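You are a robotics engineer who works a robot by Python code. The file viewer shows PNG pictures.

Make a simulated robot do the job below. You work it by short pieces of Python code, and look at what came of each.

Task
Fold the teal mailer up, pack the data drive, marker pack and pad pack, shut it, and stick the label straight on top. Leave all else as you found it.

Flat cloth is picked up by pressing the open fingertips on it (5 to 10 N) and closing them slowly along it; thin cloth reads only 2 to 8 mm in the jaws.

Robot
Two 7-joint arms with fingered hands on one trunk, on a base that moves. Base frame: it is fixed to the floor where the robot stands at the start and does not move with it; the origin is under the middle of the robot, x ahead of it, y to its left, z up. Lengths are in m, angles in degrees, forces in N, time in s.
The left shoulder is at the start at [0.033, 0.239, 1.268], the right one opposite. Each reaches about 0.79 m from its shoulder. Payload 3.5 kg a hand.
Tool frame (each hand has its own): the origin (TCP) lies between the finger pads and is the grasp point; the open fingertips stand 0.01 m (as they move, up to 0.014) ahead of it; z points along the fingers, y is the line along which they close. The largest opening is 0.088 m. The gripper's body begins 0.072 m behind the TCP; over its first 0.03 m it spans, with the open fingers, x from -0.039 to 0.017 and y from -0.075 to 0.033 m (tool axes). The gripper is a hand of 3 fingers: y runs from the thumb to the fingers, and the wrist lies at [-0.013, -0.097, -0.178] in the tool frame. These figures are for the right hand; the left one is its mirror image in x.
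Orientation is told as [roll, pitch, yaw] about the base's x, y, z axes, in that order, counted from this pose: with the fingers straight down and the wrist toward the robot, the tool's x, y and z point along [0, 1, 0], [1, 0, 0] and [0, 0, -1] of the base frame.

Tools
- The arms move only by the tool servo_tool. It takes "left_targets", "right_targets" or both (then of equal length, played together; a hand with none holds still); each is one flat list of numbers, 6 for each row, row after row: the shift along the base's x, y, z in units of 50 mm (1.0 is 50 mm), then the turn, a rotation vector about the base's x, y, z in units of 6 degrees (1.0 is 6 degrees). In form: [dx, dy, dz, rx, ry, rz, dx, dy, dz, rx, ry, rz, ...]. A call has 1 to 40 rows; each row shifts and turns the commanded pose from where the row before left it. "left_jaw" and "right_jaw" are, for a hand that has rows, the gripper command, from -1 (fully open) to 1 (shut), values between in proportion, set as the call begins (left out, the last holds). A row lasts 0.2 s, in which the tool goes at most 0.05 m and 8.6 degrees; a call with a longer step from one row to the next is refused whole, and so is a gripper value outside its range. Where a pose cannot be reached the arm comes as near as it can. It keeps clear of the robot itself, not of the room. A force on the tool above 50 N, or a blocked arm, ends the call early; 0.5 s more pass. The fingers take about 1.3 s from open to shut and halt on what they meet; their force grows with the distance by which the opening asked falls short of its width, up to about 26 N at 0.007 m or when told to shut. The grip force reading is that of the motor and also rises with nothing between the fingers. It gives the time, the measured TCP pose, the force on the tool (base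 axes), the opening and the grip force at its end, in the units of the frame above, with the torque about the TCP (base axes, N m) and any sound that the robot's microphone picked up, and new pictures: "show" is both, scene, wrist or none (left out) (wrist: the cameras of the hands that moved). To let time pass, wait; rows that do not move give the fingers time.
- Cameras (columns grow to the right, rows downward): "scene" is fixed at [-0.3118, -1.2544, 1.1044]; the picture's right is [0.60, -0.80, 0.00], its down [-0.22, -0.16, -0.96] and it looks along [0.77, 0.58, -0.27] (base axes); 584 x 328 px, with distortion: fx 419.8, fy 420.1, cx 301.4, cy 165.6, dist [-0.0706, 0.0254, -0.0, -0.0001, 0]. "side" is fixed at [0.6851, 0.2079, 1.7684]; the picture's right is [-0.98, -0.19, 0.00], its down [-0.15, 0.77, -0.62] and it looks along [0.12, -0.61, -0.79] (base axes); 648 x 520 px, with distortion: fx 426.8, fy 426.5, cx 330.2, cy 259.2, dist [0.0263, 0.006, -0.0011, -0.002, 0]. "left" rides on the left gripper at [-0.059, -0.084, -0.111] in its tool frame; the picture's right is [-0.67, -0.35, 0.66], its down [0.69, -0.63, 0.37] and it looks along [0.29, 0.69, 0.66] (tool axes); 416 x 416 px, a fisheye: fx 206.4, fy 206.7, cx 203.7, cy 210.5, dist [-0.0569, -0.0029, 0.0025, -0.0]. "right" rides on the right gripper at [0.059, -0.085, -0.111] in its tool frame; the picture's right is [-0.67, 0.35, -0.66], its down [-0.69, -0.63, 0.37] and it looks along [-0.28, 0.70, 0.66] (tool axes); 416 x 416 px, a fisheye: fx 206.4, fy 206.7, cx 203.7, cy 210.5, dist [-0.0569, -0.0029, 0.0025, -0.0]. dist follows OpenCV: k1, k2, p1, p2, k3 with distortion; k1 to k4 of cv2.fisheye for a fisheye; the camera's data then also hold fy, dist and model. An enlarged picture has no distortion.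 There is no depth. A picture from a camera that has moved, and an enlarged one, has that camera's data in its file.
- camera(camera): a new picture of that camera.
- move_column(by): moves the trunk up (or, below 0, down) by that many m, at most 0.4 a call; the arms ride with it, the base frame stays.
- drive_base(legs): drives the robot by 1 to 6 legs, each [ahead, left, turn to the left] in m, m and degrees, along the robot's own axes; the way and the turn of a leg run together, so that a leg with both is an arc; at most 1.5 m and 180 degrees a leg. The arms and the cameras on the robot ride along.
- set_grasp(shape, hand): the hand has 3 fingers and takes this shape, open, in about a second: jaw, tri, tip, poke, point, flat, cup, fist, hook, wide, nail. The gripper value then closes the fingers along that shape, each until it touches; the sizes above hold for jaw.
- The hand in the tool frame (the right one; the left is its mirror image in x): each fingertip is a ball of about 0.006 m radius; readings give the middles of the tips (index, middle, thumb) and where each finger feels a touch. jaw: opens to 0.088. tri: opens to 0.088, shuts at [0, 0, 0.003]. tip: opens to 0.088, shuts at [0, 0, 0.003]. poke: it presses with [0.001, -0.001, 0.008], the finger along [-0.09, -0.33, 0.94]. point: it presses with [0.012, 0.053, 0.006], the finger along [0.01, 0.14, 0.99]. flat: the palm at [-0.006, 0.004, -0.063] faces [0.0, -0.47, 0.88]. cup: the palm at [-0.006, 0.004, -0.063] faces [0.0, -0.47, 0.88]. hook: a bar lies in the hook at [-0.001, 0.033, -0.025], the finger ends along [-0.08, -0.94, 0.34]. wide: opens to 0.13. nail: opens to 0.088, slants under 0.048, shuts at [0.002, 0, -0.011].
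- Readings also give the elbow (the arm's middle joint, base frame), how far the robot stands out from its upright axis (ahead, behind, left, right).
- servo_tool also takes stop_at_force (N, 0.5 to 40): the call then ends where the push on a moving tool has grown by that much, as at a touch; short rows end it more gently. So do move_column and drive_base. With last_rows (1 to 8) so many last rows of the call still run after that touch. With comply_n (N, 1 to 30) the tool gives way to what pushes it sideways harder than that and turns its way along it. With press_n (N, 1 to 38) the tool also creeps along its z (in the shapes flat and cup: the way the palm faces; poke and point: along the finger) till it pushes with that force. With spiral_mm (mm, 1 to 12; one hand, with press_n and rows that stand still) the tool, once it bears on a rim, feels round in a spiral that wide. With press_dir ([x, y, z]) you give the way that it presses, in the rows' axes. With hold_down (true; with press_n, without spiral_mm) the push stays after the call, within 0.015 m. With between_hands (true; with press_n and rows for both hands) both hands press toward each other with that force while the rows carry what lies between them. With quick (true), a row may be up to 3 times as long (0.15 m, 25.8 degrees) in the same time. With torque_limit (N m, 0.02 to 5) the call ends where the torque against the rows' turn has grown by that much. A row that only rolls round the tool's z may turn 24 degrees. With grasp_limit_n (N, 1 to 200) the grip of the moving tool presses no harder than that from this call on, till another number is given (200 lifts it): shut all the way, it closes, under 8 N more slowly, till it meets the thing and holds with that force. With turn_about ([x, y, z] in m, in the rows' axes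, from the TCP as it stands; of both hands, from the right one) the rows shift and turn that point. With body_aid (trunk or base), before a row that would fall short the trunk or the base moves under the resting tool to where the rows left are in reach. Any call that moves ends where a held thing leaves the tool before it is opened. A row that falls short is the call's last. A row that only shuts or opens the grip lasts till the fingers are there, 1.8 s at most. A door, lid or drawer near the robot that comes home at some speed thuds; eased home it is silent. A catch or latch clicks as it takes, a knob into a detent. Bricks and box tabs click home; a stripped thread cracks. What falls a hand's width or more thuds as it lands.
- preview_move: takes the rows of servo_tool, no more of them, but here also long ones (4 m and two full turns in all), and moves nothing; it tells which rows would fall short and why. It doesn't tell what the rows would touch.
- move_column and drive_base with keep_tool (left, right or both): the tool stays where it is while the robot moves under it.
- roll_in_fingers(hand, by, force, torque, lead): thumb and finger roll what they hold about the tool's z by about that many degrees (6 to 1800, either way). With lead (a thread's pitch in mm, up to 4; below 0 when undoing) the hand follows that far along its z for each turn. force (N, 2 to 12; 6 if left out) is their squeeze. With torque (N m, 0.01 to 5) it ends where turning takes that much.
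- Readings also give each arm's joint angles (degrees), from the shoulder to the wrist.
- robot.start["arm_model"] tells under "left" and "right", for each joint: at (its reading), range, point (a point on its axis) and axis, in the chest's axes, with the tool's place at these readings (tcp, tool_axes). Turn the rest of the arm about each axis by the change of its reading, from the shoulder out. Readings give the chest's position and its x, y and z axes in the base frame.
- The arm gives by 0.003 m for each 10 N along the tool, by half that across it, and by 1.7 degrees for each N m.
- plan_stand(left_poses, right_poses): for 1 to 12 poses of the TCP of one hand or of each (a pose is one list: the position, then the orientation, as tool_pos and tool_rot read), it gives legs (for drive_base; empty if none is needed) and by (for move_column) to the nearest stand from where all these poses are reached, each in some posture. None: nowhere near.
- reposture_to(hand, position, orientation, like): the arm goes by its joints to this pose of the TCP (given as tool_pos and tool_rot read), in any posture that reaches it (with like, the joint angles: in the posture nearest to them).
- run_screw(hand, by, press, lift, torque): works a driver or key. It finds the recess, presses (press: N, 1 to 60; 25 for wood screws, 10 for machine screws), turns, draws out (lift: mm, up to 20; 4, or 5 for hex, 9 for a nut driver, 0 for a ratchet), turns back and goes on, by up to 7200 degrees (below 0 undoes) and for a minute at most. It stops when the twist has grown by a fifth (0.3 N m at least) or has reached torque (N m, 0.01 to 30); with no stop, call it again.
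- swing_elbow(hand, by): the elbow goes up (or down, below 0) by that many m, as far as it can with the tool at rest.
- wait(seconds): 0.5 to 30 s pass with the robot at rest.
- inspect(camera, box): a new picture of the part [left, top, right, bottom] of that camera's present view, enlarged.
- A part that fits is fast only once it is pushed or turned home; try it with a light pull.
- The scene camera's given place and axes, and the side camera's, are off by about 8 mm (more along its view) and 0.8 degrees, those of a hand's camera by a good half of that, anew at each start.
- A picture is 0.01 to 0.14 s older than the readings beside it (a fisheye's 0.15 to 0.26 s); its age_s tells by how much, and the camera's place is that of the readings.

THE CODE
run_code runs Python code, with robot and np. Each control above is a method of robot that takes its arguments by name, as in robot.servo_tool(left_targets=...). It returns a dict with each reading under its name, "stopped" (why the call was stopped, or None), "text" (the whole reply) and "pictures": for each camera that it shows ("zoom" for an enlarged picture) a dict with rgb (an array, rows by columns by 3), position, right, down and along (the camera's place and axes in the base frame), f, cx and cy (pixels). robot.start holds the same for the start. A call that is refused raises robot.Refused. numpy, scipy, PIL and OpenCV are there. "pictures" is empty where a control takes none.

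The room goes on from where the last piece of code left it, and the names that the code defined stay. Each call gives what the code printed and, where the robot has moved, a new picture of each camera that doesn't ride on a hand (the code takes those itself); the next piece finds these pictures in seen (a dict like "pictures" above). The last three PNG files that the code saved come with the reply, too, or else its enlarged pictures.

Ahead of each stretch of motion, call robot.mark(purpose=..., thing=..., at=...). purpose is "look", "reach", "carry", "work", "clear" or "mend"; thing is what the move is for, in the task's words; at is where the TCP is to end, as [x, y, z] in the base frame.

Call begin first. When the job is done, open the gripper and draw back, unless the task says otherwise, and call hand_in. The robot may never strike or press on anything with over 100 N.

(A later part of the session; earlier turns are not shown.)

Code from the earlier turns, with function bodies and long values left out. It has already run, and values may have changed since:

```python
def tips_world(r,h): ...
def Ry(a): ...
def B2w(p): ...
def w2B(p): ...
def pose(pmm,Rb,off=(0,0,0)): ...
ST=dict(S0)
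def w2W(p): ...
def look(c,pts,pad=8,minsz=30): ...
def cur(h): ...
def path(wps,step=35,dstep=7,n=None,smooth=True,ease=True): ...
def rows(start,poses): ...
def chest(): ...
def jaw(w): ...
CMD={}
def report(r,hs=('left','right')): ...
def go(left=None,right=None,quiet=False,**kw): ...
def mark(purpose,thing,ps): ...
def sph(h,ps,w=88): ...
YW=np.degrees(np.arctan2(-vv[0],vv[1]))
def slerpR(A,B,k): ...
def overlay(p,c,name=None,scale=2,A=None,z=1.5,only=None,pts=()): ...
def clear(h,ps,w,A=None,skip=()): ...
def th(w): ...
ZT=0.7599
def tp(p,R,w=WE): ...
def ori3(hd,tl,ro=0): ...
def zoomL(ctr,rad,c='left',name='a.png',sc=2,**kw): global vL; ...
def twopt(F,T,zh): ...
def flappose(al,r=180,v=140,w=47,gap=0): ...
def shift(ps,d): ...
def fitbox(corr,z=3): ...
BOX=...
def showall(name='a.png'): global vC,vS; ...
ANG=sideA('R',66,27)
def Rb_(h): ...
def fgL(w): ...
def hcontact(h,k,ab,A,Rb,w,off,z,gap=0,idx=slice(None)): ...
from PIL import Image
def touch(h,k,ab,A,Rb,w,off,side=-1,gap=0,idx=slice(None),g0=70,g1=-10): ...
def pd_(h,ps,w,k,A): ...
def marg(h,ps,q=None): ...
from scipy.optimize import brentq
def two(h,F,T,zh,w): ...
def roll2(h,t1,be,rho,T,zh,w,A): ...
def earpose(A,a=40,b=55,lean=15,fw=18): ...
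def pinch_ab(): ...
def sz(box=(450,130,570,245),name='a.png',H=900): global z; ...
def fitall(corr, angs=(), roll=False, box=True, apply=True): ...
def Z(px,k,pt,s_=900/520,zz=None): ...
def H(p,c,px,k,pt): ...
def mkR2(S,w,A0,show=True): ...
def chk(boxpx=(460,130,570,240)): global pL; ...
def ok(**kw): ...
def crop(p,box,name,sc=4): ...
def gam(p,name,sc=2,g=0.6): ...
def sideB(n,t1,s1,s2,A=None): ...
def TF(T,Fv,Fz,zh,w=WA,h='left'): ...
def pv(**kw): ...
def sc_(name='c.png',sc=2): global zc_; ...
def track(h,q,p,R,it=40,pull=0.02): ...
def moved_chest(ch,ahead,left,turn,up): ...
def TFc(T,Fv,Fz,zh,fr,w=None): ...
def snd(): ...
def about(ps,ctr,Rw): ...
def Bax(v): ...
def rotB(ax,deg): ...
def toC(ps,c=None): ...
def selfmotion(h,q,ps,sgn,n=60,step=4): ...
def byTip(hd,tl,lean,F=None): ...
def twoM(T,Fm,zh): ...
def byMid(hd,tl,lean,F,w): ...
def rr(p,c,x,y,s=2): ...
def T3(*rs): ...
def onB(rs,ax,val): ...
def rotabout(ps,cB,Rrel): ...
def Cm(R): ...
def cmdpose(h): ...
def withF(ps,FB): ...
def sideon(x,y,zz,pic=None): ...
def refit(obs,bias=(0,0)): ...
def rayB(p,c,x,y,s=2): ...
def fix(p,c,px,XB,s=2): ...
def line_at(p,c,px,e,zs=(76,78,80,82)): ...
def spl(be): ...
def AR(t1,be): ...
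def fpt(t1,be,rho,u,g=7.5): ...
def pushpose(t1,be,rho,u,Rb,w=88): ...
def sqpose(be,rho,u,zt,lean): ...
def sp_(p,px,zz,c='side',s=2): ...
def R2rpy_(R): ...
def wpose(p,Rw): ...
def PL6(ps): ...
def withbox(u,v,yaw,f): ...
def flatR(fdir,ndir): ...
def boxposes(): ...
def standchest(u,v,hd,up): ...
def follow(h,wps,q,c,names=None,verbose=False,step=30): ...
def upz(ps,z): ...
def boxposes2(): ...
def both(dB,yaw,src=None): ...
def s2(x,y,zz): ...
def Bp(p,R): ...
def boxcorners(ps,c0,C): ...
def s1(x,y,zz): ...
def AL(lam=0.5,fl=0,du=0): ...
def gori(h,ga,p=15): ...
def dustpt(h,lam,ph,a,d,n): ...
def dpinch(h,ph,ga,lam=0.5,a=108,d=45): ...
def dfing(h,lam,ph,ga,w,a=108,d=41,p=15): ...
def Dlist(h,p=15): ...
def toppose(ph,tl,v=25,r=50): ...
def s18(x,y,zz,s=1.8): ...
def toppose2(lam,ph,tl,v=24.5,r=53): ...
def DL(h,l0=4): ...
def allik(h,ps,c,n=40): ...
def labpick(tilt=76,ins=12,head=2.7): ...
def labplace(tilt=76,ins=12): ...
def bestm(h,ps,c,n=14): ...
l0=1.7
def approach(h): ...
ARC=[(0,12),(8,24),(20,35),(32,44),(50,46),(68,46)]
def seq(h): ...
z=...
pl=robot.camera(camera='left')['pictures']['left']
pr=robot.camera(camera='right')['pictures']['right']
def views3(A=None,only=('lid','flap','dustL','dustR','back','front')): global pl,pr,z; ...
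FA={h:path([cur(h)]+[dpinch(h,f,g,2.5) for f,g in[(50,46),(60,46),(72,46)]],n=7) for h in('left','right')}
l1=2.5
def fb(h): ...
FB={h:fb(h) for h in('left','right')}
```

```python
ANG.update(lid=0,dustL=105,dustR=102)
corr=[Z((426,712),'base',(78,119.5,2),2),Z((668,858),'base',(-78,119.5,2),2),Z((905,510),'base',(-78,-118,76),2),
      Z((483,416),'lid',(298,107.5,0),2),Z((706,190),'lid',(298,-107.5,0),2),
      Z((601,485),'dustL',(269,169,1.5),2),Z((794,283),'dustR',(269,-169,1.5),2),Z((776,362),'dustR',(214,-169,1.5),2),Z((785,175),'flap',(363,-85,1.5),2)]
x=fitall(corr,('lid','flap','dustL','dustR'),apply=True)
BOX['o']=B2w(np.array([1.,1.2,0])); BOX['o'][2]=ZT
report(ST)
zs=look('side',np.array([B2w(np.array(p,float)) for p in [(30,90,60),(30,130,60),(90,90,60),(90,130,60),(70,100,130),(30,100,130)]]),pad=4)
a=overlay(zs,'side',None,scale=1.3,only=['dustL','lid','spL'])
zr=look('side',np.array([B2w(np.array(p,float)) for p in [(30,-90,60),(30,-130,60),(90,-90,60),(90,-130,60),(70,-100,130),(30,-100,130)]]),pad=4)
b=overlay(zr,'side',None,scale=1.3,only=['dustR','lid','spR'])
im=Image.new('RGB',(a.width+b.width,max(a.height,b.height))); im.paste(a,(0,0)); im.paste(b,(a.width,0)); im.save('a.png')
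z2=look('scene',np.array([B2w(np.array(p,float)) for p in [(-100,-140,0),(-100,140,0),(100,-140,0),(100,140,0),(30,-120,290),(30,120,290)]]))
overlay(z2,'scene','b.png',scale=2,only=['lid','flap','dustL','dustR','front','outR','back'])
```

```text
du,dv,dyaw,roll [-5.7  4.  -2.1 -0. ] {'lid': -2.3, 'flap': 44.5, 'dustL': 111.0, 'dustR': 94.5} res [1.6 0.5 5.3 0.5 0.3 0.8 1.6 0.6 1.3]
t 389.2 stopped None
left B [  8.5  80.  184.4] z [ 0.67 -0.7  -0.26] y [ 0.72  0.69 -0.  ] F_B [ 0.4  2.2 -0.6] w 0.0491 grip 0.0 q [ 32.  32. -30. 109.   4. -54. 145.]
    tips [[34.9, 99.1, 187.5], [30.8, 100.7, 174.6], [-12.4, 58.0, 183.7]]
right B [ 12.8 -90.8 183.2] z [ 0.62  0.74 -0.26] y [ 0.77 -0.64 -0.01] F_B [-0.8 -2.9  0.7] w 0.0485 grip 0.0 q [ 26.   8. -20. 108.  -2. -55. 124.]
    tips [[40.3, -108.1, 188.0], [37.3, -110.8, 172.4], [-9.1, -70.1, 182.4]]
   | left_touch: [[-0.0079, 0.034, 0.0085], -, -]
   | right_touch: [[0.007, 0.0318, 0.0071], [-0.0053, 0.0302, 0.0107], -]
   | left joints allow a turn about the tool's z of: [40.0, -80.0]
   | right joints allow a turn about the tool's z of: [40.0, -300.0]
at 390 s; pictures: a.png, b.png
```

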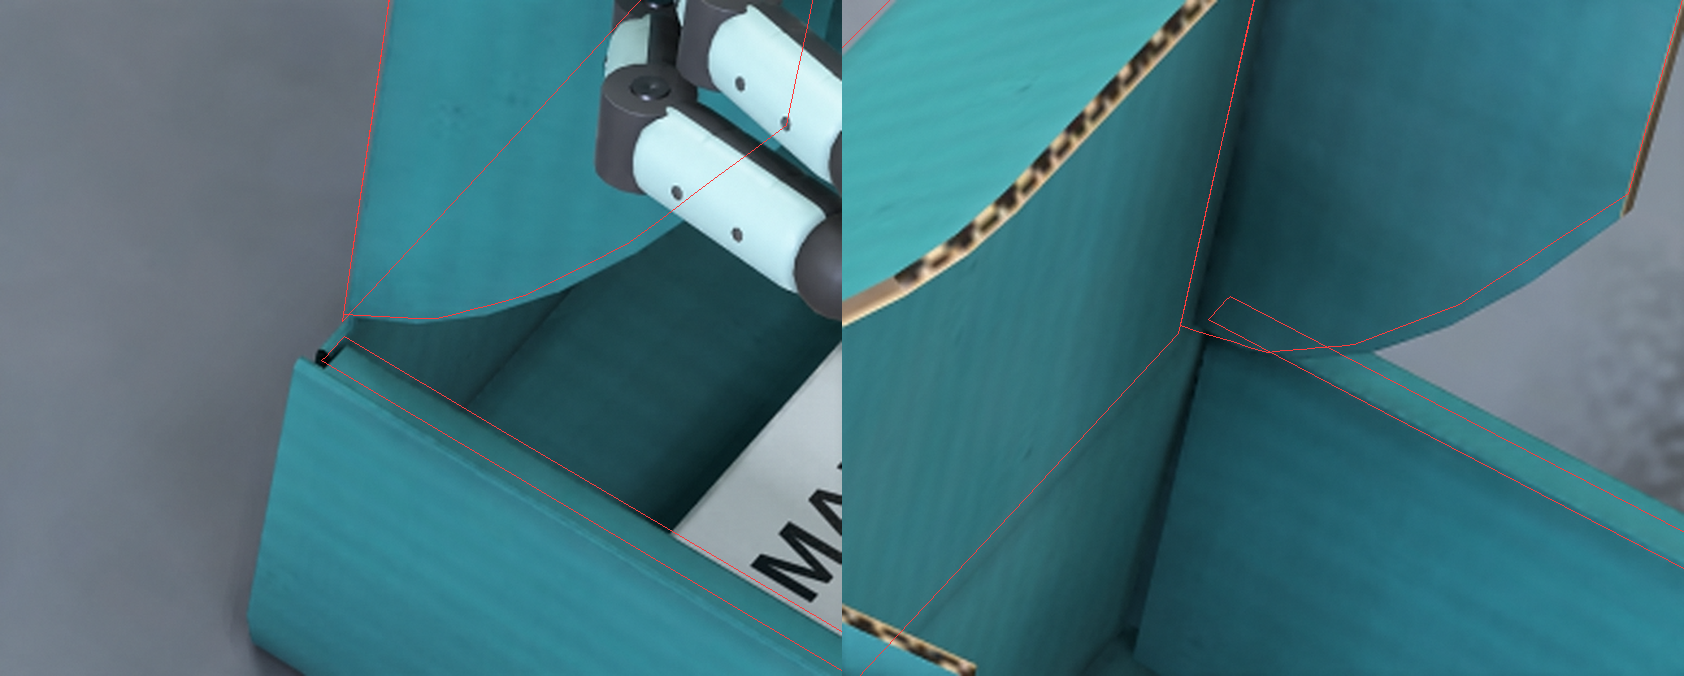

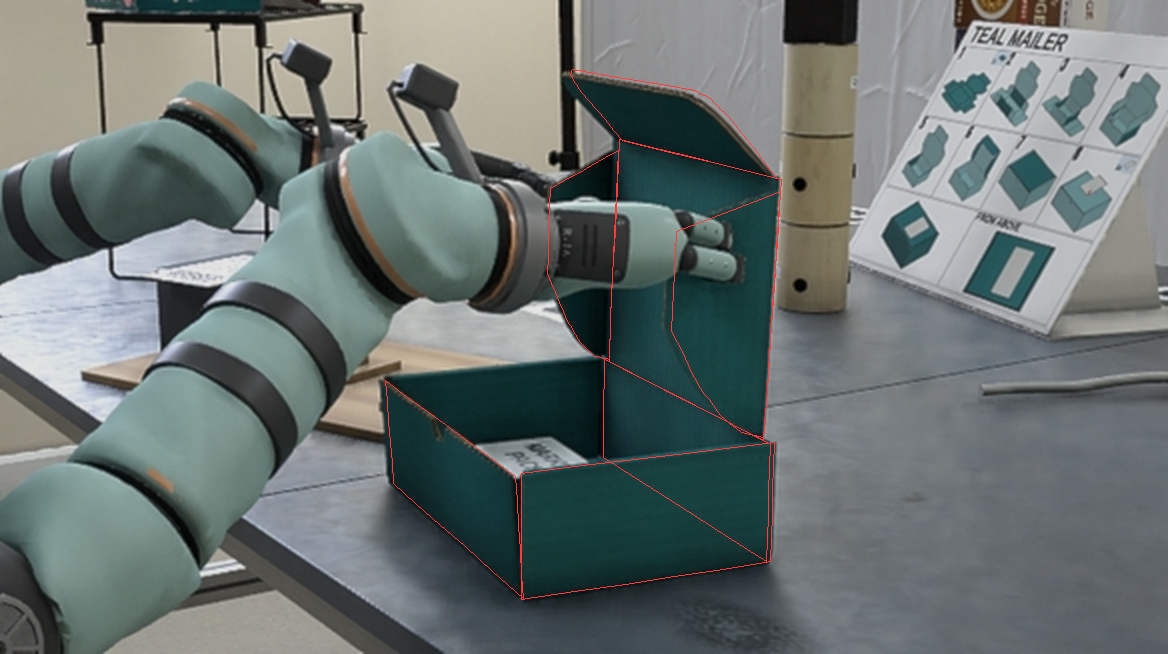

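```python
def lidarc(h,dl,dv,lead,n,ease=True):
    p0=cur(h); tp=w2B(tips_world(ST,h))[:2].mean(0); rel=np.array([tp[0]-76.5,tp[2]-74.5]); out=[]
    t=np.linspace(0,1,n+1)[1:]
    if ease: t=t-0.4*np.sin(2*np.pi*t)/(2*np.pi)
    for i,k in enumerate(t):
        a=np.radians(dl*k); e=min(1,(i+1)/3); r0=rel*(1-lead*e/np.linalg.norm(rel))
        r2=np.array([r0[0]*np.cos(a)-r0[1]*np.sin(a),r0[0]*np.sin(a)+r0[1]*np.cos(a)])
        out.append(shift(p0,(r2[0]-rel[0],dv*e,r2[1]-rel[1])))
    return out
FC={'left':lidarc('left',28,3.5,2.5,9),'right':lidarc('right',28,4.5,2.5,9)}
print([w2B(p[0]).round(1).tolist() for p in FC['left']])
mark('work','mailer lid',FC['left'][-1])
if ok(**FC): r=go(**FC)
views3(AL(25,44.5,103))
```

```text
[[5.2, 81.2, 182.1], [1.1, 82.4, 179.2], [-4.3, 83.5, 175.3], [-11.0, 83.5, 171.1], [-17.9, 83.5, 166.1], [-23.9, 83.5, 160.9], [-28.6, 83.5, 156.4], [-32.0, 83.5, 152.8], [-34.5, 83.5, 149.8]]
t 392.3 stopped None
left B [-34.9  82.5 149.2] z [ 0.67 -0.7  -0.26] y [ 0.72  0.69 -0.  ] F_B [-0.1 -0.7 -0.6] w 0.046 grip 0.1 q [ 23.  32. -32. 114.  -4. -51. 147.]
    tips [[-11.4, 97.8, 152.1], [-13.7, 102.9, 140.1], [-55.8, 60.5, 148.5]]
right B [-30.7 -86.9 151.9] z [ 0.61  0.75 -0.26] y [ 0.77 -0.64 -0.01] F_B [-0.8 -0.1  0.5] w 0.0443 grip 0.0 q [ 19.  13. -27. 112. -10. -54. 134.]
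    tips [[-6.1, -101.3, 157.2], [-9.9, -104.3, 141.9], [-51.4, -67.3, 151.8]]
   | left joints allow a turn about the tool's z of: [30.0, -80.0]
   | right joints allow a turn about the tool's z of: [40.0, -40.0]
at 392 s; pictures: scene, side, a.png, c.png
```

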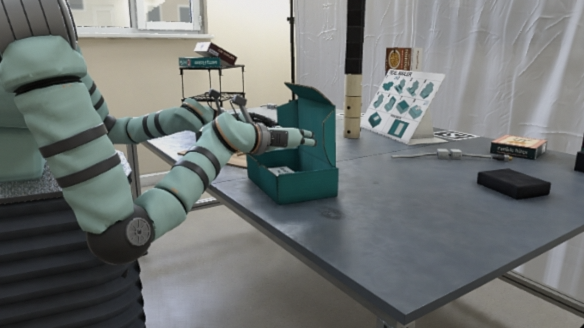

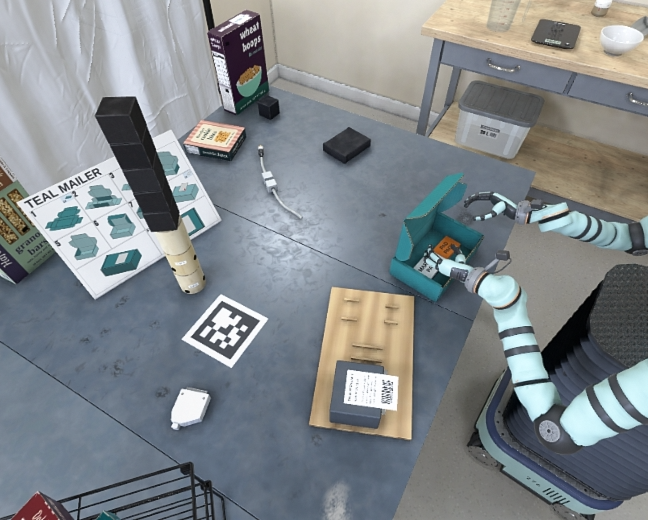

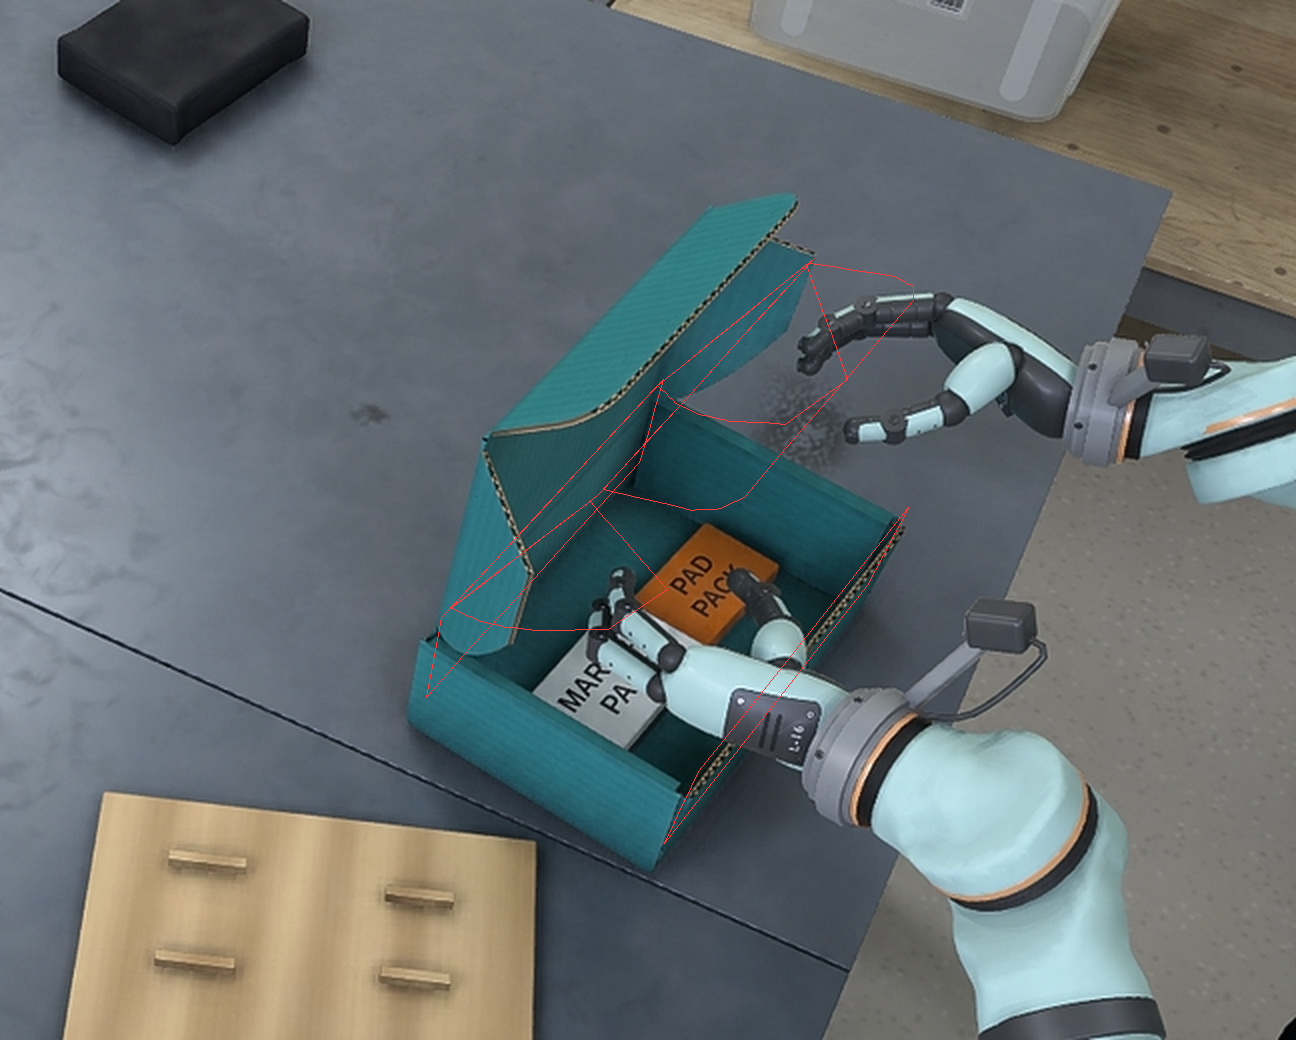

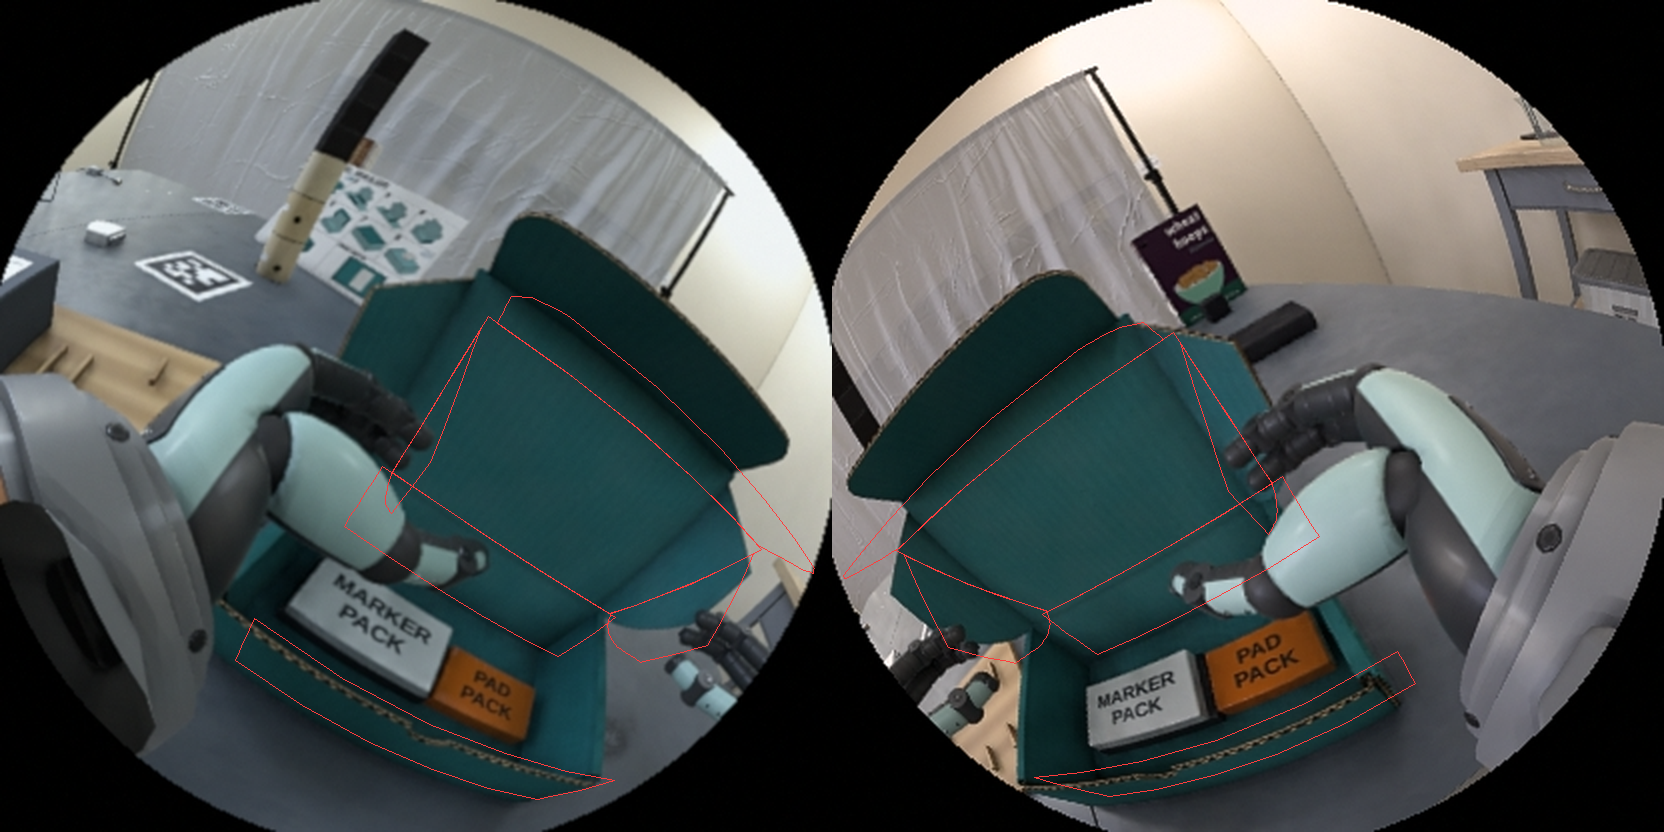

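```python
ANG.update(lid=1,dustL=55,dustR=55)
corr=[Z((408,720),'base',(78,119.5,2),2),Z((651,871),'base',(-78,119.5,2),2),
      Z((484,438),'lid',(298,107.5,0),2),Z((712,206),'lid',(298,-107.5,0),2),
      Z((531,575),'dustL',(269,169,1.5),2),Z((514,642),'dustL',(214,169,1.5),2),Z((814,254),'dustR',(269,-169,1.5),2),Z((787,331),'dustR',(214,-169,1.5),2),Z((797,201),'flap',(363,-85,1.5),2)]
x=fitall(corr,('lid','flap','dustL','dustR'),apply=True)
BOX['o']=B2w(np.array([1.,1.2,0])); BOX['o'][2]=ZT
print(w2W(BOX['o']),BOX['yaw']-YW)
views3()
z2=look('scene',np.array([B2w(np.array(p,float)) for p in [(-100,-140,0),(-100,140,0),(100,-140,0),(100,140,0),(30,-120,290),(30,120,290)]]))
overlay(z2,'scene','b.png',scale=2,only=['lid','flap','dustL','dustR','front','outR','back'])
report(ST)
```

```text
du,dv,dyaw,roll [-3.4 15.8 -0.3  0. ] {'lid': 2.3, 'flap': 43.5, 'dustL': 59.2, 'dustR': 52.9} res [0.6 0.6 0.3 0.9 1.3 1.3 1.3 1.3 1.7]
[ 36.5615 325.9606   0.0198] -9.86315012729132
t 392.3 stopped None
left B [-32.8  65.3 149.2] z [ 0.67 -0.7  -0.26] y [ 0.72  0.69 -0.  ] F_B [-0.1 -0.7 -0.6] w 0.046 grip 0.1 q [ 23.  32. -32. 114.  -4. -51. 147.]
    tips [[-9.3, 80.7, 152.1], [-11.7, 85.9, 140.1], [-53.6, 43.2, 148.5]]
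right B [ -27.8 -104.   151.9] z [ 0.61  0.75 -0.26] y [ 0.77 -0.63 -0.01] F_B [-0.8 -0.1  0.5] w 0.0443 grip 0.0 q [ 19.  13. -27. 112. -10. -54. 134.]
    tips [[-3.1, -118.3, 157.2], [-6.9, -121.3, 141.9], [-48.6, -84.5, 151.8]]
   | left joints allow a turn about the tool's z of: [30.0, -80.0]
   | right joints allow a turn about the tool's z of: [40.0, -40.0]
at 392 s; pictures: a.png, c.png, b.png
```

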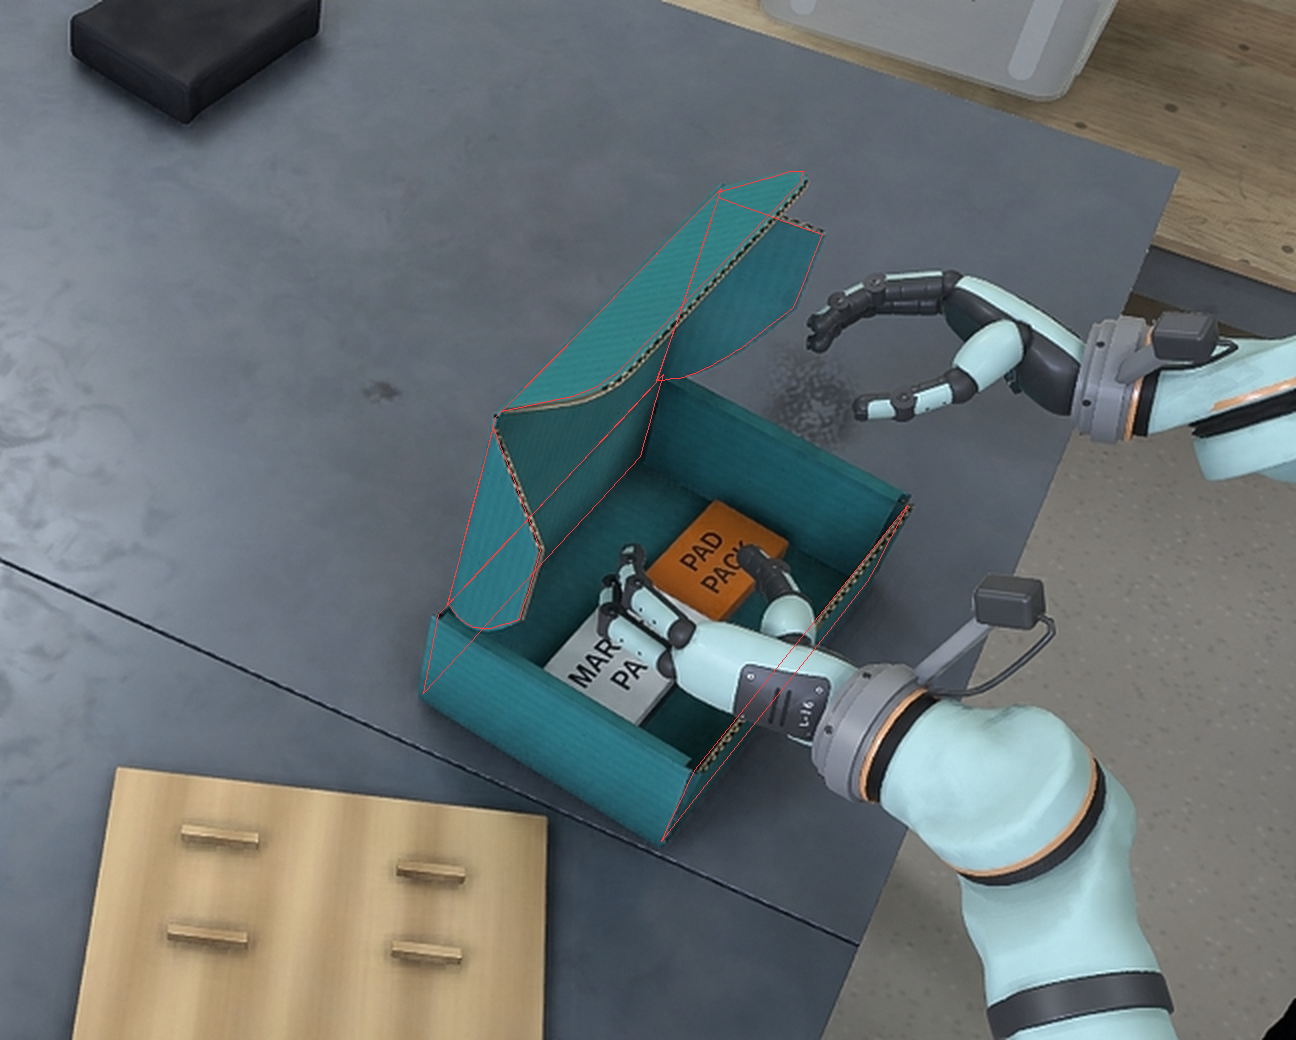

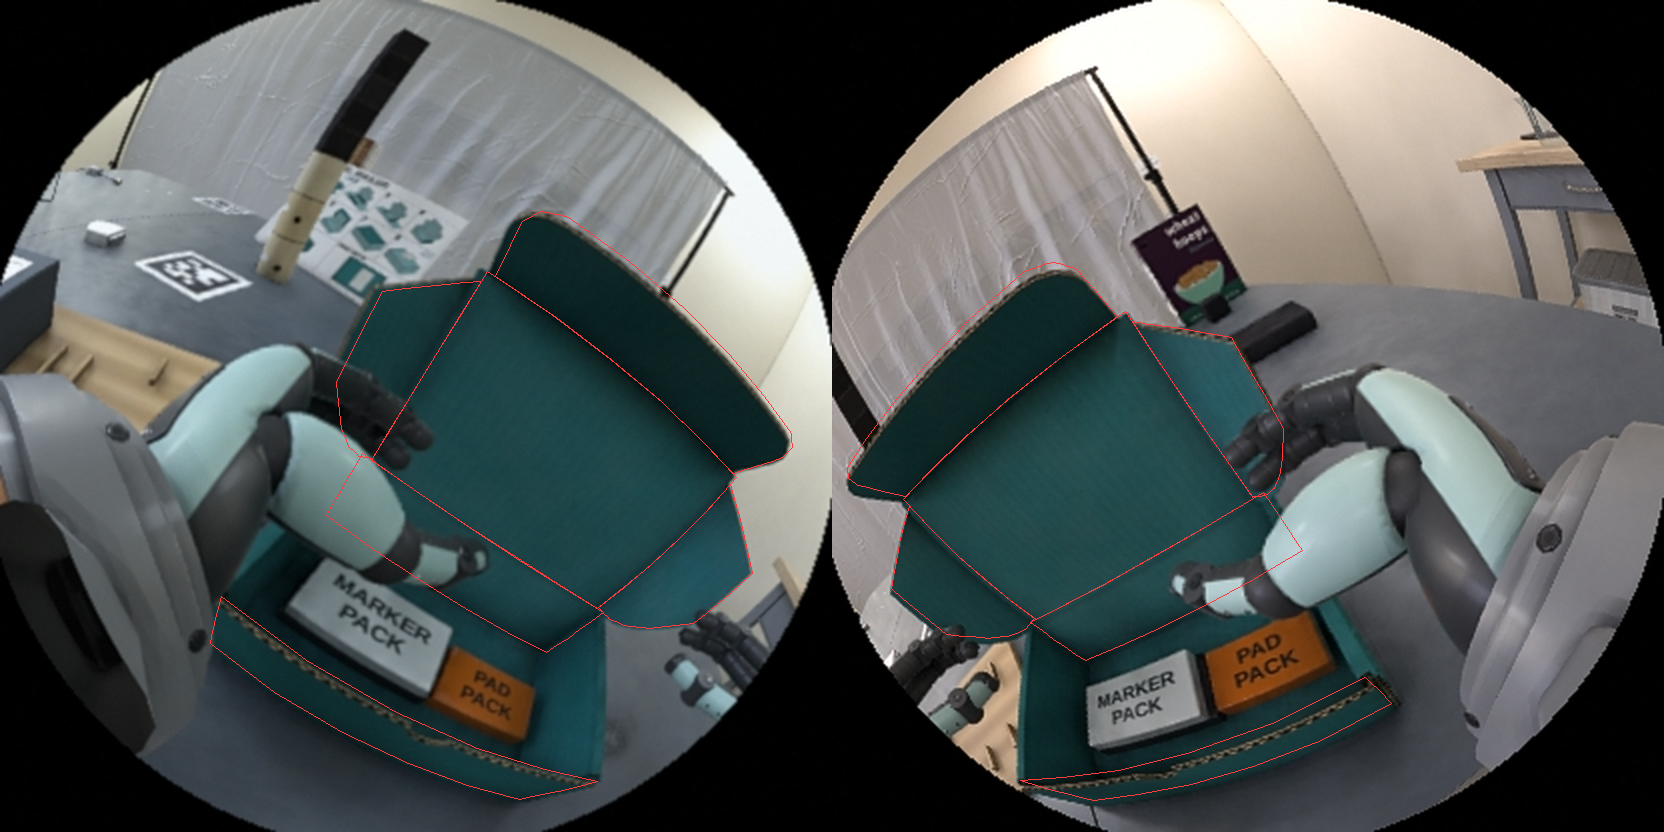

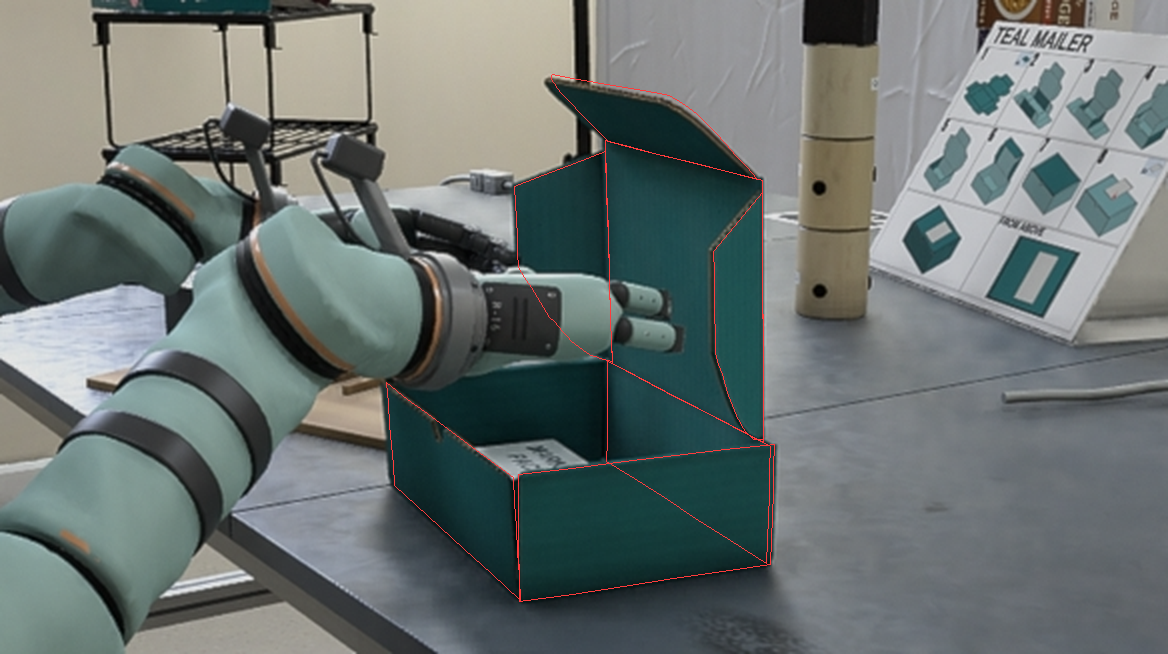

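```python
def dgrip(h,lam,ph,rho,w,a=112,d=41,ga=-12,p=15): return pose(tuple(dustpt(h,lam,ph,a,d,9)),Ry(-rho)@gori(h,ga,p),th(w))
def ftips(h,ps,w):
    s=-1 if h=='left' else 1
    T=np.array([[5*s,w/2+6,2.7],[-9*s,w/2+6.3,4],[0,-(w/2+6.8),2.3]]); return w2B(ps[0]+T/1000@ps[1].T)
def inlid(P,lam):
    l=np.radians(lam); r=np.array(P)-[76.5,0,74.5]
    return np.c_[-r[:,0]*np.sin(l)+r[:,2]*np.cos(l),r[:,1],-r[:,0]*np.cos(l)-r[:,2]*np.sin(l)]
def dlow(h,lam,rho,w,ph=104,a=112,ga=-12,p=15,pen=0.5):
    f=lambda d: inlid(ftips(h,dgrip(h,lam,ph,rho,w,a,d,ga,p),w),lam)[:2,2].max()+7.5-pen
    d=brentq(f,10,80); return dgrip(h,lam,ph,rho,w,a,d,ga,p),d
l0=2.3; ch=chest()
for lam,rho in((l0,0),(15,7),(30,17),(45,27),(58,35)):
    ps,d=dlow('left',lam,rho,38); print(lam,round(d,1),inlid(ftips('left',ps,38),lam).round().tolist(),ftips('left',ps,38)[2].round(),clear('left',ps,38,AL(lam,44,104),skip=('base','lid','dustL')),'wrist',sph('left',ps,38)[0][-3].round())
def seq3(h):
    return [dgrip(h,l0,f,0,58) for f in(40,55,80,104)]+[dlow(h,lam,rho,38)[0] for lam,rho in((l0,0),(15,7),(30,17),(45,27),(58,35))]
def appr3(h):
    s=1 if h=='left' else -1; p0=cur(h); e=seq3(h)[0]
    return [p0,Bp((-28,s*160,162),slerpR(p0[1],e[1],0.35)),Bp((15,s*192,176),slerpR(p0[1],e[1],0.65)),Bp((68,s*178,185),slerpR(p0[1],e[1],0.92)),e]
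for h in('left','right'):
    P=path(appr3(h),n=14); print(h,[list(clear(h,p,56,skip=('base',)).items())[0] for p in P])
    print(w2B(seq3(h)[0][0]).round())
    print(pv(**{h:appr3(h)[1:]+seq3(h)[1:]}))
    out,q2=follow(h,appr3(h)+seq3(h)[1:],np.array(ST[h+'_joint angles'],float),ch,verbose=True)
print(w2B(np.array([[0.6037,-0.1939,0.8445],[0.6002,-0.117,0.8445],[0.747,-0.207,0.8445],[0.638,-0.213,0.8445]])).round())
```

```text
2.3 41.6 [[115.0, 94.0, -7.0], [101.0, 96.0, -7.0], [112.0, 106.0, 42.0]] [ 30. 106. 185.] {'flap': (26, 14), 'spL': (95, 23), 'back': (97, 23)} wrist [ -3. 295. 219.]
15 40.4 [[110.0, 94.0, -8.0], [96.0, 97.0, -7.0], [112.0, 107.0, 41.0]] [  8. 107. 172.] {'flap': (32, 14), 'spL': (89, 23), 'inL': (90, 23)} wrist [-29. 295. 202.]
30 38.8 [[106.0, 95.0, -9.0], [92.0, 97.0, -7.0], [112.0, 107.0, 40.0]] [-14. 107. 152.] {'flap': (37, 13), 'spL': (71, 0), 'outL': (72, 0)} wrist [-55. 295. 175.]
45 36.8 [[101.0, 95.0, -11.0], [88.0, 98.0, -7.0], [112.0, 108.0, 38.0]] [-29. 108. 127.] {'flap': (43, 12), 'spL': (46, 0), 'inL': (47, 0)} wrist [-74. 296. 142.]
58 34.5 [[97.0, 96.0, -12.0], [84.0, 98.0, -7.0], [112.0, 108.0, 36.0]] [-37. 108. 104.] {'spL': (23, 0), 'inL': (24, 0), 'outL': (25, 1)} wrist [-84. 297. 113.]
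left [('dustL', (28, 17)), ('dustL', (23, 13)), ('dustL', (21, 12)), ('dustL', (25, 12)), ('dustL', (28, 12)), ('dustL', (32, 12)), ('dustL', (41, 12)), ('dustL', (51, 12)), ('dustL', (51, 0)), ('dustL', (45, 0)), ('dustL', (40, 0)), ('dustL', (34, 0)), ('dustL', (25, 0)), ('dustL', (16, 0))]
[ 88. 140. 186.]
left hand would fall short: row 4, 5 (row 4: the arm is stretched; short by 0.026 m and 3.0 degrees; another posture of the arm reaches the last pose; with body_aid the r
0 err 0.0 margin 27 [ 30.  62. -38. 104.   9.  -9. 140.] elbowC [ 180.  488. -114.] wristC [ 422.  334. -131.]
1 err 0.0 margin 33 [ 55.  67. -65.  78.   0.  31. 139.] elbowC [239. 476. -35.] wristC [ 508.  401. -104.]
2 err 0.0 margin 30 [ 72.  46. -77.  32. -18.  72. 135.] elbowC [325. 375. -26.] wristC [605. 406. -80.]
3 err 10.0 margin 9 [ 77.  33. -87.  14. -15.  83. 131.] elbowC [349. 311. -28.] wristC [627. 368. -72.]
4 err 1.0 margin 12 [ 77.  33. -87.  14. -15.  84. 130.] elbowC [349. 309. -29.] wristC [627. 365. -75.]
5 err 0.0 margin 33 [ 76.  42. -84.  35. -11.  69. 134.] elbowC [336. 354. -18.] wristC [617. 351. -78.]
6 err 0.0 margin 37 [ 76.  43. -84.  41. -10.  64. 135.] elbowC [333. 360. -17.] wristC [613. 334. -79.]
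7 err 0.0 margin 36 [ 75.  47. -83.  47.  -9.  60. 136.] elbowC [326. 376. -15.] wristC [602. 336. -80.]
8 err 0.0 margin 45 [ 69.  51. -78.  57.  -6.  54. 127.] elbowC [309. 402. -28.] wristC [ 579.  338. -101.]
9 err 0.0 margin 52 [ 62.  52. -71.  63.  -4.  52. 113.] elbowC [292. 418. -54.] wristC [ 557.  340. -131.]
10 err 0.0 margin 62 [ 55.  51. -65.  64.  -5.  55.  99.] elbowC [280. 421. -83.] wristC [ 543.  342. -166.]
11 err 0.0 margin 59 [ 51.  48. -61.  61.  -7.  60.  87.] elbowC [ 275.  413. -106.] wristC [ 538.  343. -197.]
right [('dustR', (21, 13)), ('dustR', (20, 12)), ('dustR', (21, 12)), ('dustR', (22, 12)), ('dustR', (24, 12)), ('dustR', (29, 12)), ('dustR', (37, 12)), ('dustR', (45, 12)), ('dustR', (46, 0)), ('dustR', (37, 0)), ('dustR', (31, 0)), ('dustR', (28, 0)), ('dustR', (22, 0)), ('dustR', (12, 0))]
[  88. -140.  186.]
every row is in reach
0 err 0.0 margin 30 [ 23.  41. -29. 113.  15. -33. 127.] elbowC [ 180. -416. -201.] wristC [ 391. -233. -135.]
1 err 0.0 margin 38 [ 47.  63. -55.  96.  31.   2. 119.] elbowC [ 232. -468.  -69.] wristC [ 466. -306. -110.]
2 err 0.0 margin 43 [ 75.  56. -88.  68.  17.  36. 129.] elbowC [ 302. -413.    4.] wristC [ 558. -321.  -87.]
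3 err 0.0 margin 40 [ 79.  47. -92.  55.  13.  44. 132.] elbowC [ 330. -366.    3.] wristC [ 594. -290.  -81.]
4 err 0.0 margin 41 [ 79.  48. -91.  59.  14.  40. 131.] elbowC [ 326. -373.    4.] wristC [ 585. -283.  -82.]
5 err 0.0 margin 41 [ 78.  49. -89.  64.  16.  36. 131.] elbowC [ 325. -376.    3.] wristC [ 576. -268.  -84.]
6 err 0.0 margin 41 [ 78.  47. -89.  65.  17.  33. 131.] elbowC [ 328. -371.    1.] wristC [ 574. -250.  -85.]
7 err 0.0 margin 42 [ 77.  49. -88.  69.  18.  30. 130.] elbowC [ 322. -381.    0.] wristC [ 564. -251.  -86.]
8 err 0.0 margin 53 [ 69.  51. -79.  76.  19.  26. 119.] elbowC [ 308. -399.  -27.] wristC [ 541. -250. -107.]
9 err 0.0 margin 60 [ 59.  50. -68.  80.  17.  24. 104.] elbowC [ 290. -409.  -69.] wristC [ 519. -249. -137.]
10 err 0.0 margin 63 [ 50.  47. -61.  81.  13.  28.  91.] elbowC [ 274. -408. -109.] wristC [ 505. -248. -172.]
11 err 0.0 margin 66 [ 46.  44. -57.  78.   8.  33.  81.] elbowC [ 265. -399. -136.] wristC [ 499. -248. -203.]
[[-130.  401.   85.]
 [-170.  466.   85.]
 [   2.  459.   85.]
 [ -91.  400.   85.]]
at 392 s; pictures: scene, side
```

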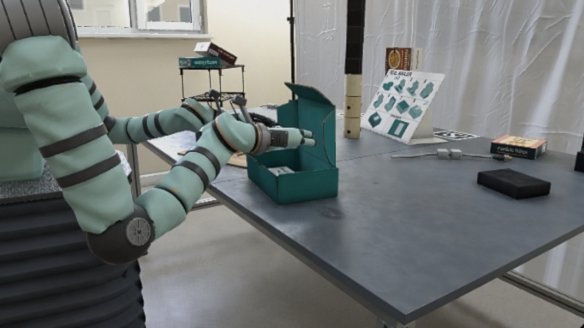

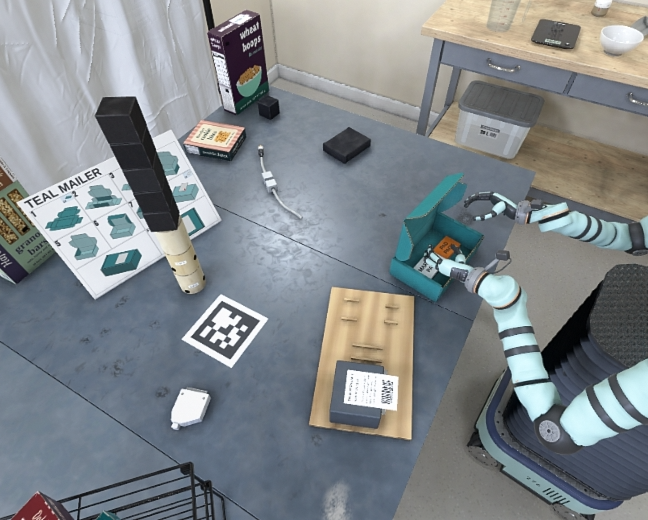

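```python
PP=26
SC=[(38,8,40),(55,4,40),(70,-1,40),(87,-7,40),(104,-12,40)]
def fold3(h): return [dgrip(h,l0,f,0,58,d=d,ga=g,p=PP) for f,g,d in SC]
LO=((l0,0),(15,7),(30,17),(45,27),(58,35))
def low3(h): return [dlow(h,lam,rho,36,p=PP)[0] for lam,rho in LO]
def appr3(h):
    s=1 if h=='left' else -1; p0=cur(h); e=fold3(h)[0]
    return [p0,Bp((-26,s*155,162),slerpR(p0[1],e[1],0.35)),Bp((15,s*186,176),slerpR(p0[1],e[1],0.65)),Bp((62,s*176,186),slerpR(p0[1],e[1],0.92)),e]
for lam,rho in LO:
    ps,d=dlow('left',lam,rho,36,p=PP); print(lam,round(d,1),inlid(ftips('left',ps,36),lam).round().tolist(),ftips('left',ps,36)[2].round(),clear('left',ps,36,AL(lam,44,104),skip=('base','lid','dustL')),'wrist',sph('left',ps,36)[0][-3].round())
for (f,g,d),ps in zip(SC,fold3('left')): print(f,inlid(ftips('left',ps,58),l0).round().tolist(),clear('left',ps,58,AL(l0,44,max(f,55)),skip=('base',)),np.sort(pd_('left',ps,58,'dustL',AL(l0,44,max(f,55))))[:4].round())
for h in('left','right'):
    P=path(appr3(h),n=14); print(h,[list(clear(h,p,56,skip=('base',)).items())[0][1] for p in P])
    print(pv(**{h:appr3(h)[1:]+fold3(h)[1:]+low3(h)}))
    out,q2=follow(h,appr3(h)+fold3(h)[1:]+low3(h),np.array(ST[h+'_joint angles'],float),ch,verbose=(h=='left'))
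```

```text
2.3 39.4 [[115.0, 94.0, -7.0], [101.0, 99.0, -8.0], [112.0, 107.0, 40.0]] [ 32. 107. 185.] {'flap': (24, 15), 'spL': (96, 23), 'inL': (97, 23)} wrist [ -4. 286. 252.]
15 38.9 [[110.0, 94.0, -8.0], [97.0, 99.0, -7.0], [112.0, 107.0, 40.0]] [  9. 107. 172.] {'flap': (30, 15), 'spL': (89, 23), 'outL': (91, 23)} wrist [-35. 286. 235.]
30 37.3 [[106.0, 95.0, -9.0], [93.0, 100.0, -7.0], [112.0, 107.0, 38.0]] [-13. 107. 152.] {'flap': (36, 15), 'spL': (71, 0), 'outL': (73, 0)} wrist [-67. 286. 206.]
45 35.4 [[102.0, 95.0, -10.0], [89.0, 100.0, -7.0], [112.0, 108.0, 36.0]] [-29. 108. 128.] {'flap': (41, 14), 'spL': (47, 0), 'outL': (49, 0)} wrist [-91. 287. 172.]
58 33.1 [[98.0, 96.0, -11.0], [85.0, 101.0, -7.0], [112.0, 108.0, 34.0]] [-37. 108. 105.] {'spL': (24, 0), 'inL': (25, 0), 'outL': (26, 0)} wrist [-105.  287.  140.]
38 [[114.0, 152.0, -53.0], [100.0, 157.0, -52.0], [112.0, 145.0, 18.0]] {'dustL': (14, 0), 'lid': (35, 0), 'flap': (51, 0)} [14. 16. 19. 22.]
55 [[114.0, 140.0, -43.0], [100.0, 145.0, -43.0], [112.0, 138.0, 28.0]] {'dustL': (2, 0), 'lid': (34, 0), 'flap': (50, 0)} [ 2.  5.  8. 11.]
70 [[114.0, 126.0, -36.0], [100.0, 131.0, -36.0], [112.0, 130.0, 35.0]] {'dustL': (2, 0), 'lid': (33, 0), 'flap': (49, 0)} [ 2.  6. 10. 14.]
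87 [[114.0, 108.0, -31.0], [100.0, 112.0, -31.0], [112.0, 119.0, 39.0]] {'dustL': (2, 0), 'lid': (23, 12), 'flap': (41, 13)} [ 2.  6. 11. 15.]
104 [[114.0, 90.0, -28.0], [100.0, 94.0, -29.0], [112.0, 107.0, 41.0]] {'dustL': (2, 0), 'lid': (20, 12), 'flap': (33, 20)} [ 2.  6. 10. 14.]
left [(31, 17), (27, 14), (23, 12), (22, 12), (25, 12), (27, 12), (35, 12), (45, 0), (40, 0), (31, 0), (24, 0), (22, 0), (21, 0), (17, 0)]
every row is in reach
0 err 0.0 margin 27 [ 27.  58. -34. 109.  11. -25. 140.] elbowC [ 178.  479. -133.] wristC [ 408.  307. -122.]
1 err 0.0 margin 36 [ 51.  70. -59.  94.  21.  -0. 132.] elbowC [220. 490. -35.] wristC [471. 361. -89.]
2 err 0.0 margin 35 [ 76.  65. -88.  74.  14.  21. 137.] elbowC [276. 448.  24.] wristC [539. 367. -59.]
3 err 0.0 margin 32 [ 81.  57. -93.  64.  11.  27. 140.] elbowC [304. 413.  29.] wristC [572. 346. -50.]
4 err 0.0 margin 33 [ 82.  57. -94.  63.   9.  31. 139.] elbowC [306. 411.  31.] wristC [573. 344. -50.]
5 err 0.0 margin 34 [ 83.  55. -96.  60.   6.  38. 138.] elbowC [312. 403.  31.] wristC [581. 341. -49.]
6 err 0.0 margin 36 [ 84.  52. -98.  55.   2.  47. 136.] elbowC [321. 387.  30.] wristC [593. 335. -48.]
7 err 0.0 margin 38 [ 85.  48. -99.  49.  -1.  54. 134.] elbowC [331. 368.  26.] wristC [606. 324. -46.]
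8 err 0.0 margin 38 [ 84.  50. -98.  54.  -0.  52. 134.] elbowC [325. 381.  30.] wristC [596. 328. -47.]
9 err 0.0 margin 48 [ 79.  56. -92.  65.   3.  44. 124.] elbowC [307. 411.  18.] wristC [568. 330. -69.]
10 err 0.0 margin 55 [ 69.  59. -82.  73.   6.  39. 109.] elbowC [287. 434. -13.] wristC [ 541.  332. -102.]
11 err 0.0 margin 68 [ 59.  58. -72.  76.   7.  39.  94.] elbowC [271. 443. -51.] wristC [ 522.  334. -140.]
12 err 0.0 margin 70 [ 52.  55. -66.  74.   6.  42.  81.] elbowC [262. 441. -82.] wristC [ 513.  336. -173.]
right [(20, 13), (19, 12), (19, 12), (21, 12), (24, 12), (31, 12), (41, 12), (41, 0), (31, 0), (22, 0), (17, 0), (16, 0), (15, 0), (13, 0)]
every row is in reach
at 392 s; pictures: scene, side
```

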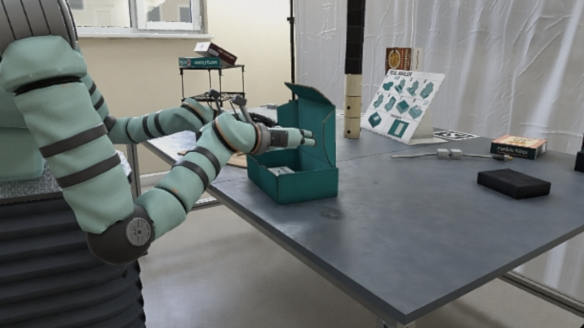

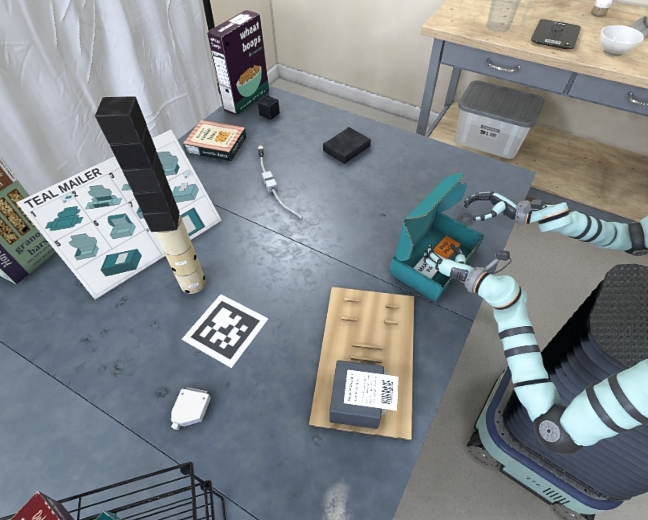

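```python
SC=[(38,8,40),(55,4,40),(70,-1,39),(87,-8,38),(106,-14,38)]
def fold3(h): return [dgrip(h,l0,f,0,46,d=d,ga=g,p=PP) for f,g,d in SC]
P3={}
for h in('left','right'):
    A_=appr3(h); A_[3]=shift(A_[3],(-4,0,0))
    P3[h]=path(A_,n=13,ease=False)+path(fold3(h),n=9,ease=False)
    P3[h][0]=(0.5*(P3[h][0][0]+cur(h)[0]),slerpR(cur(h)[1],P3[h][0][1],0.5))
    print(h,[list(clear(h,p,46,skip=('base',)).items())[0][1] for p in P3[h][:14]])
    R_=np.array(rows(cur(h),P3[h])).reshape(-1,6); print(np.linalg.norm(R_[:,:3],axis=1).max()*50,np.linalg.norm(R_[:,3:],axis=1).max()*6)
    print([round(pd_(h,p,46,'lid',AL(l0,44,100))[12:].min()) for p in P3[h][13:]])
mark('mend','mailer dust flaps',P3['left'][-1])
good=ok(**P3); print(good)
```

```text
left [(35, 17), (29, 14), (26, 12), (26, 12), (26, 12), (29, 12), (38, 12), (41, 0), (37, 0), (29, 0), (24, 0), (22, 0), (16, 0), (9, 0)]
32.32033533860674 3.8925559765742155
[43, 35, 28, 22, 18, 14, 12, 11, 10]
right [(23, 15), (23, 12), (23, 12), (24, 12), (26, 12), (33, 12), (41, 12), (37, 0), (28, 0), (20, 0), (17, 0), (16, 0), (12, 0), (5, 0)]
21.341539933214733 4.444114719636403
[43, 35, 28, 22, 18, 14, 12, 11, 10]
True
at 392 s; pictures: scene, side
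```

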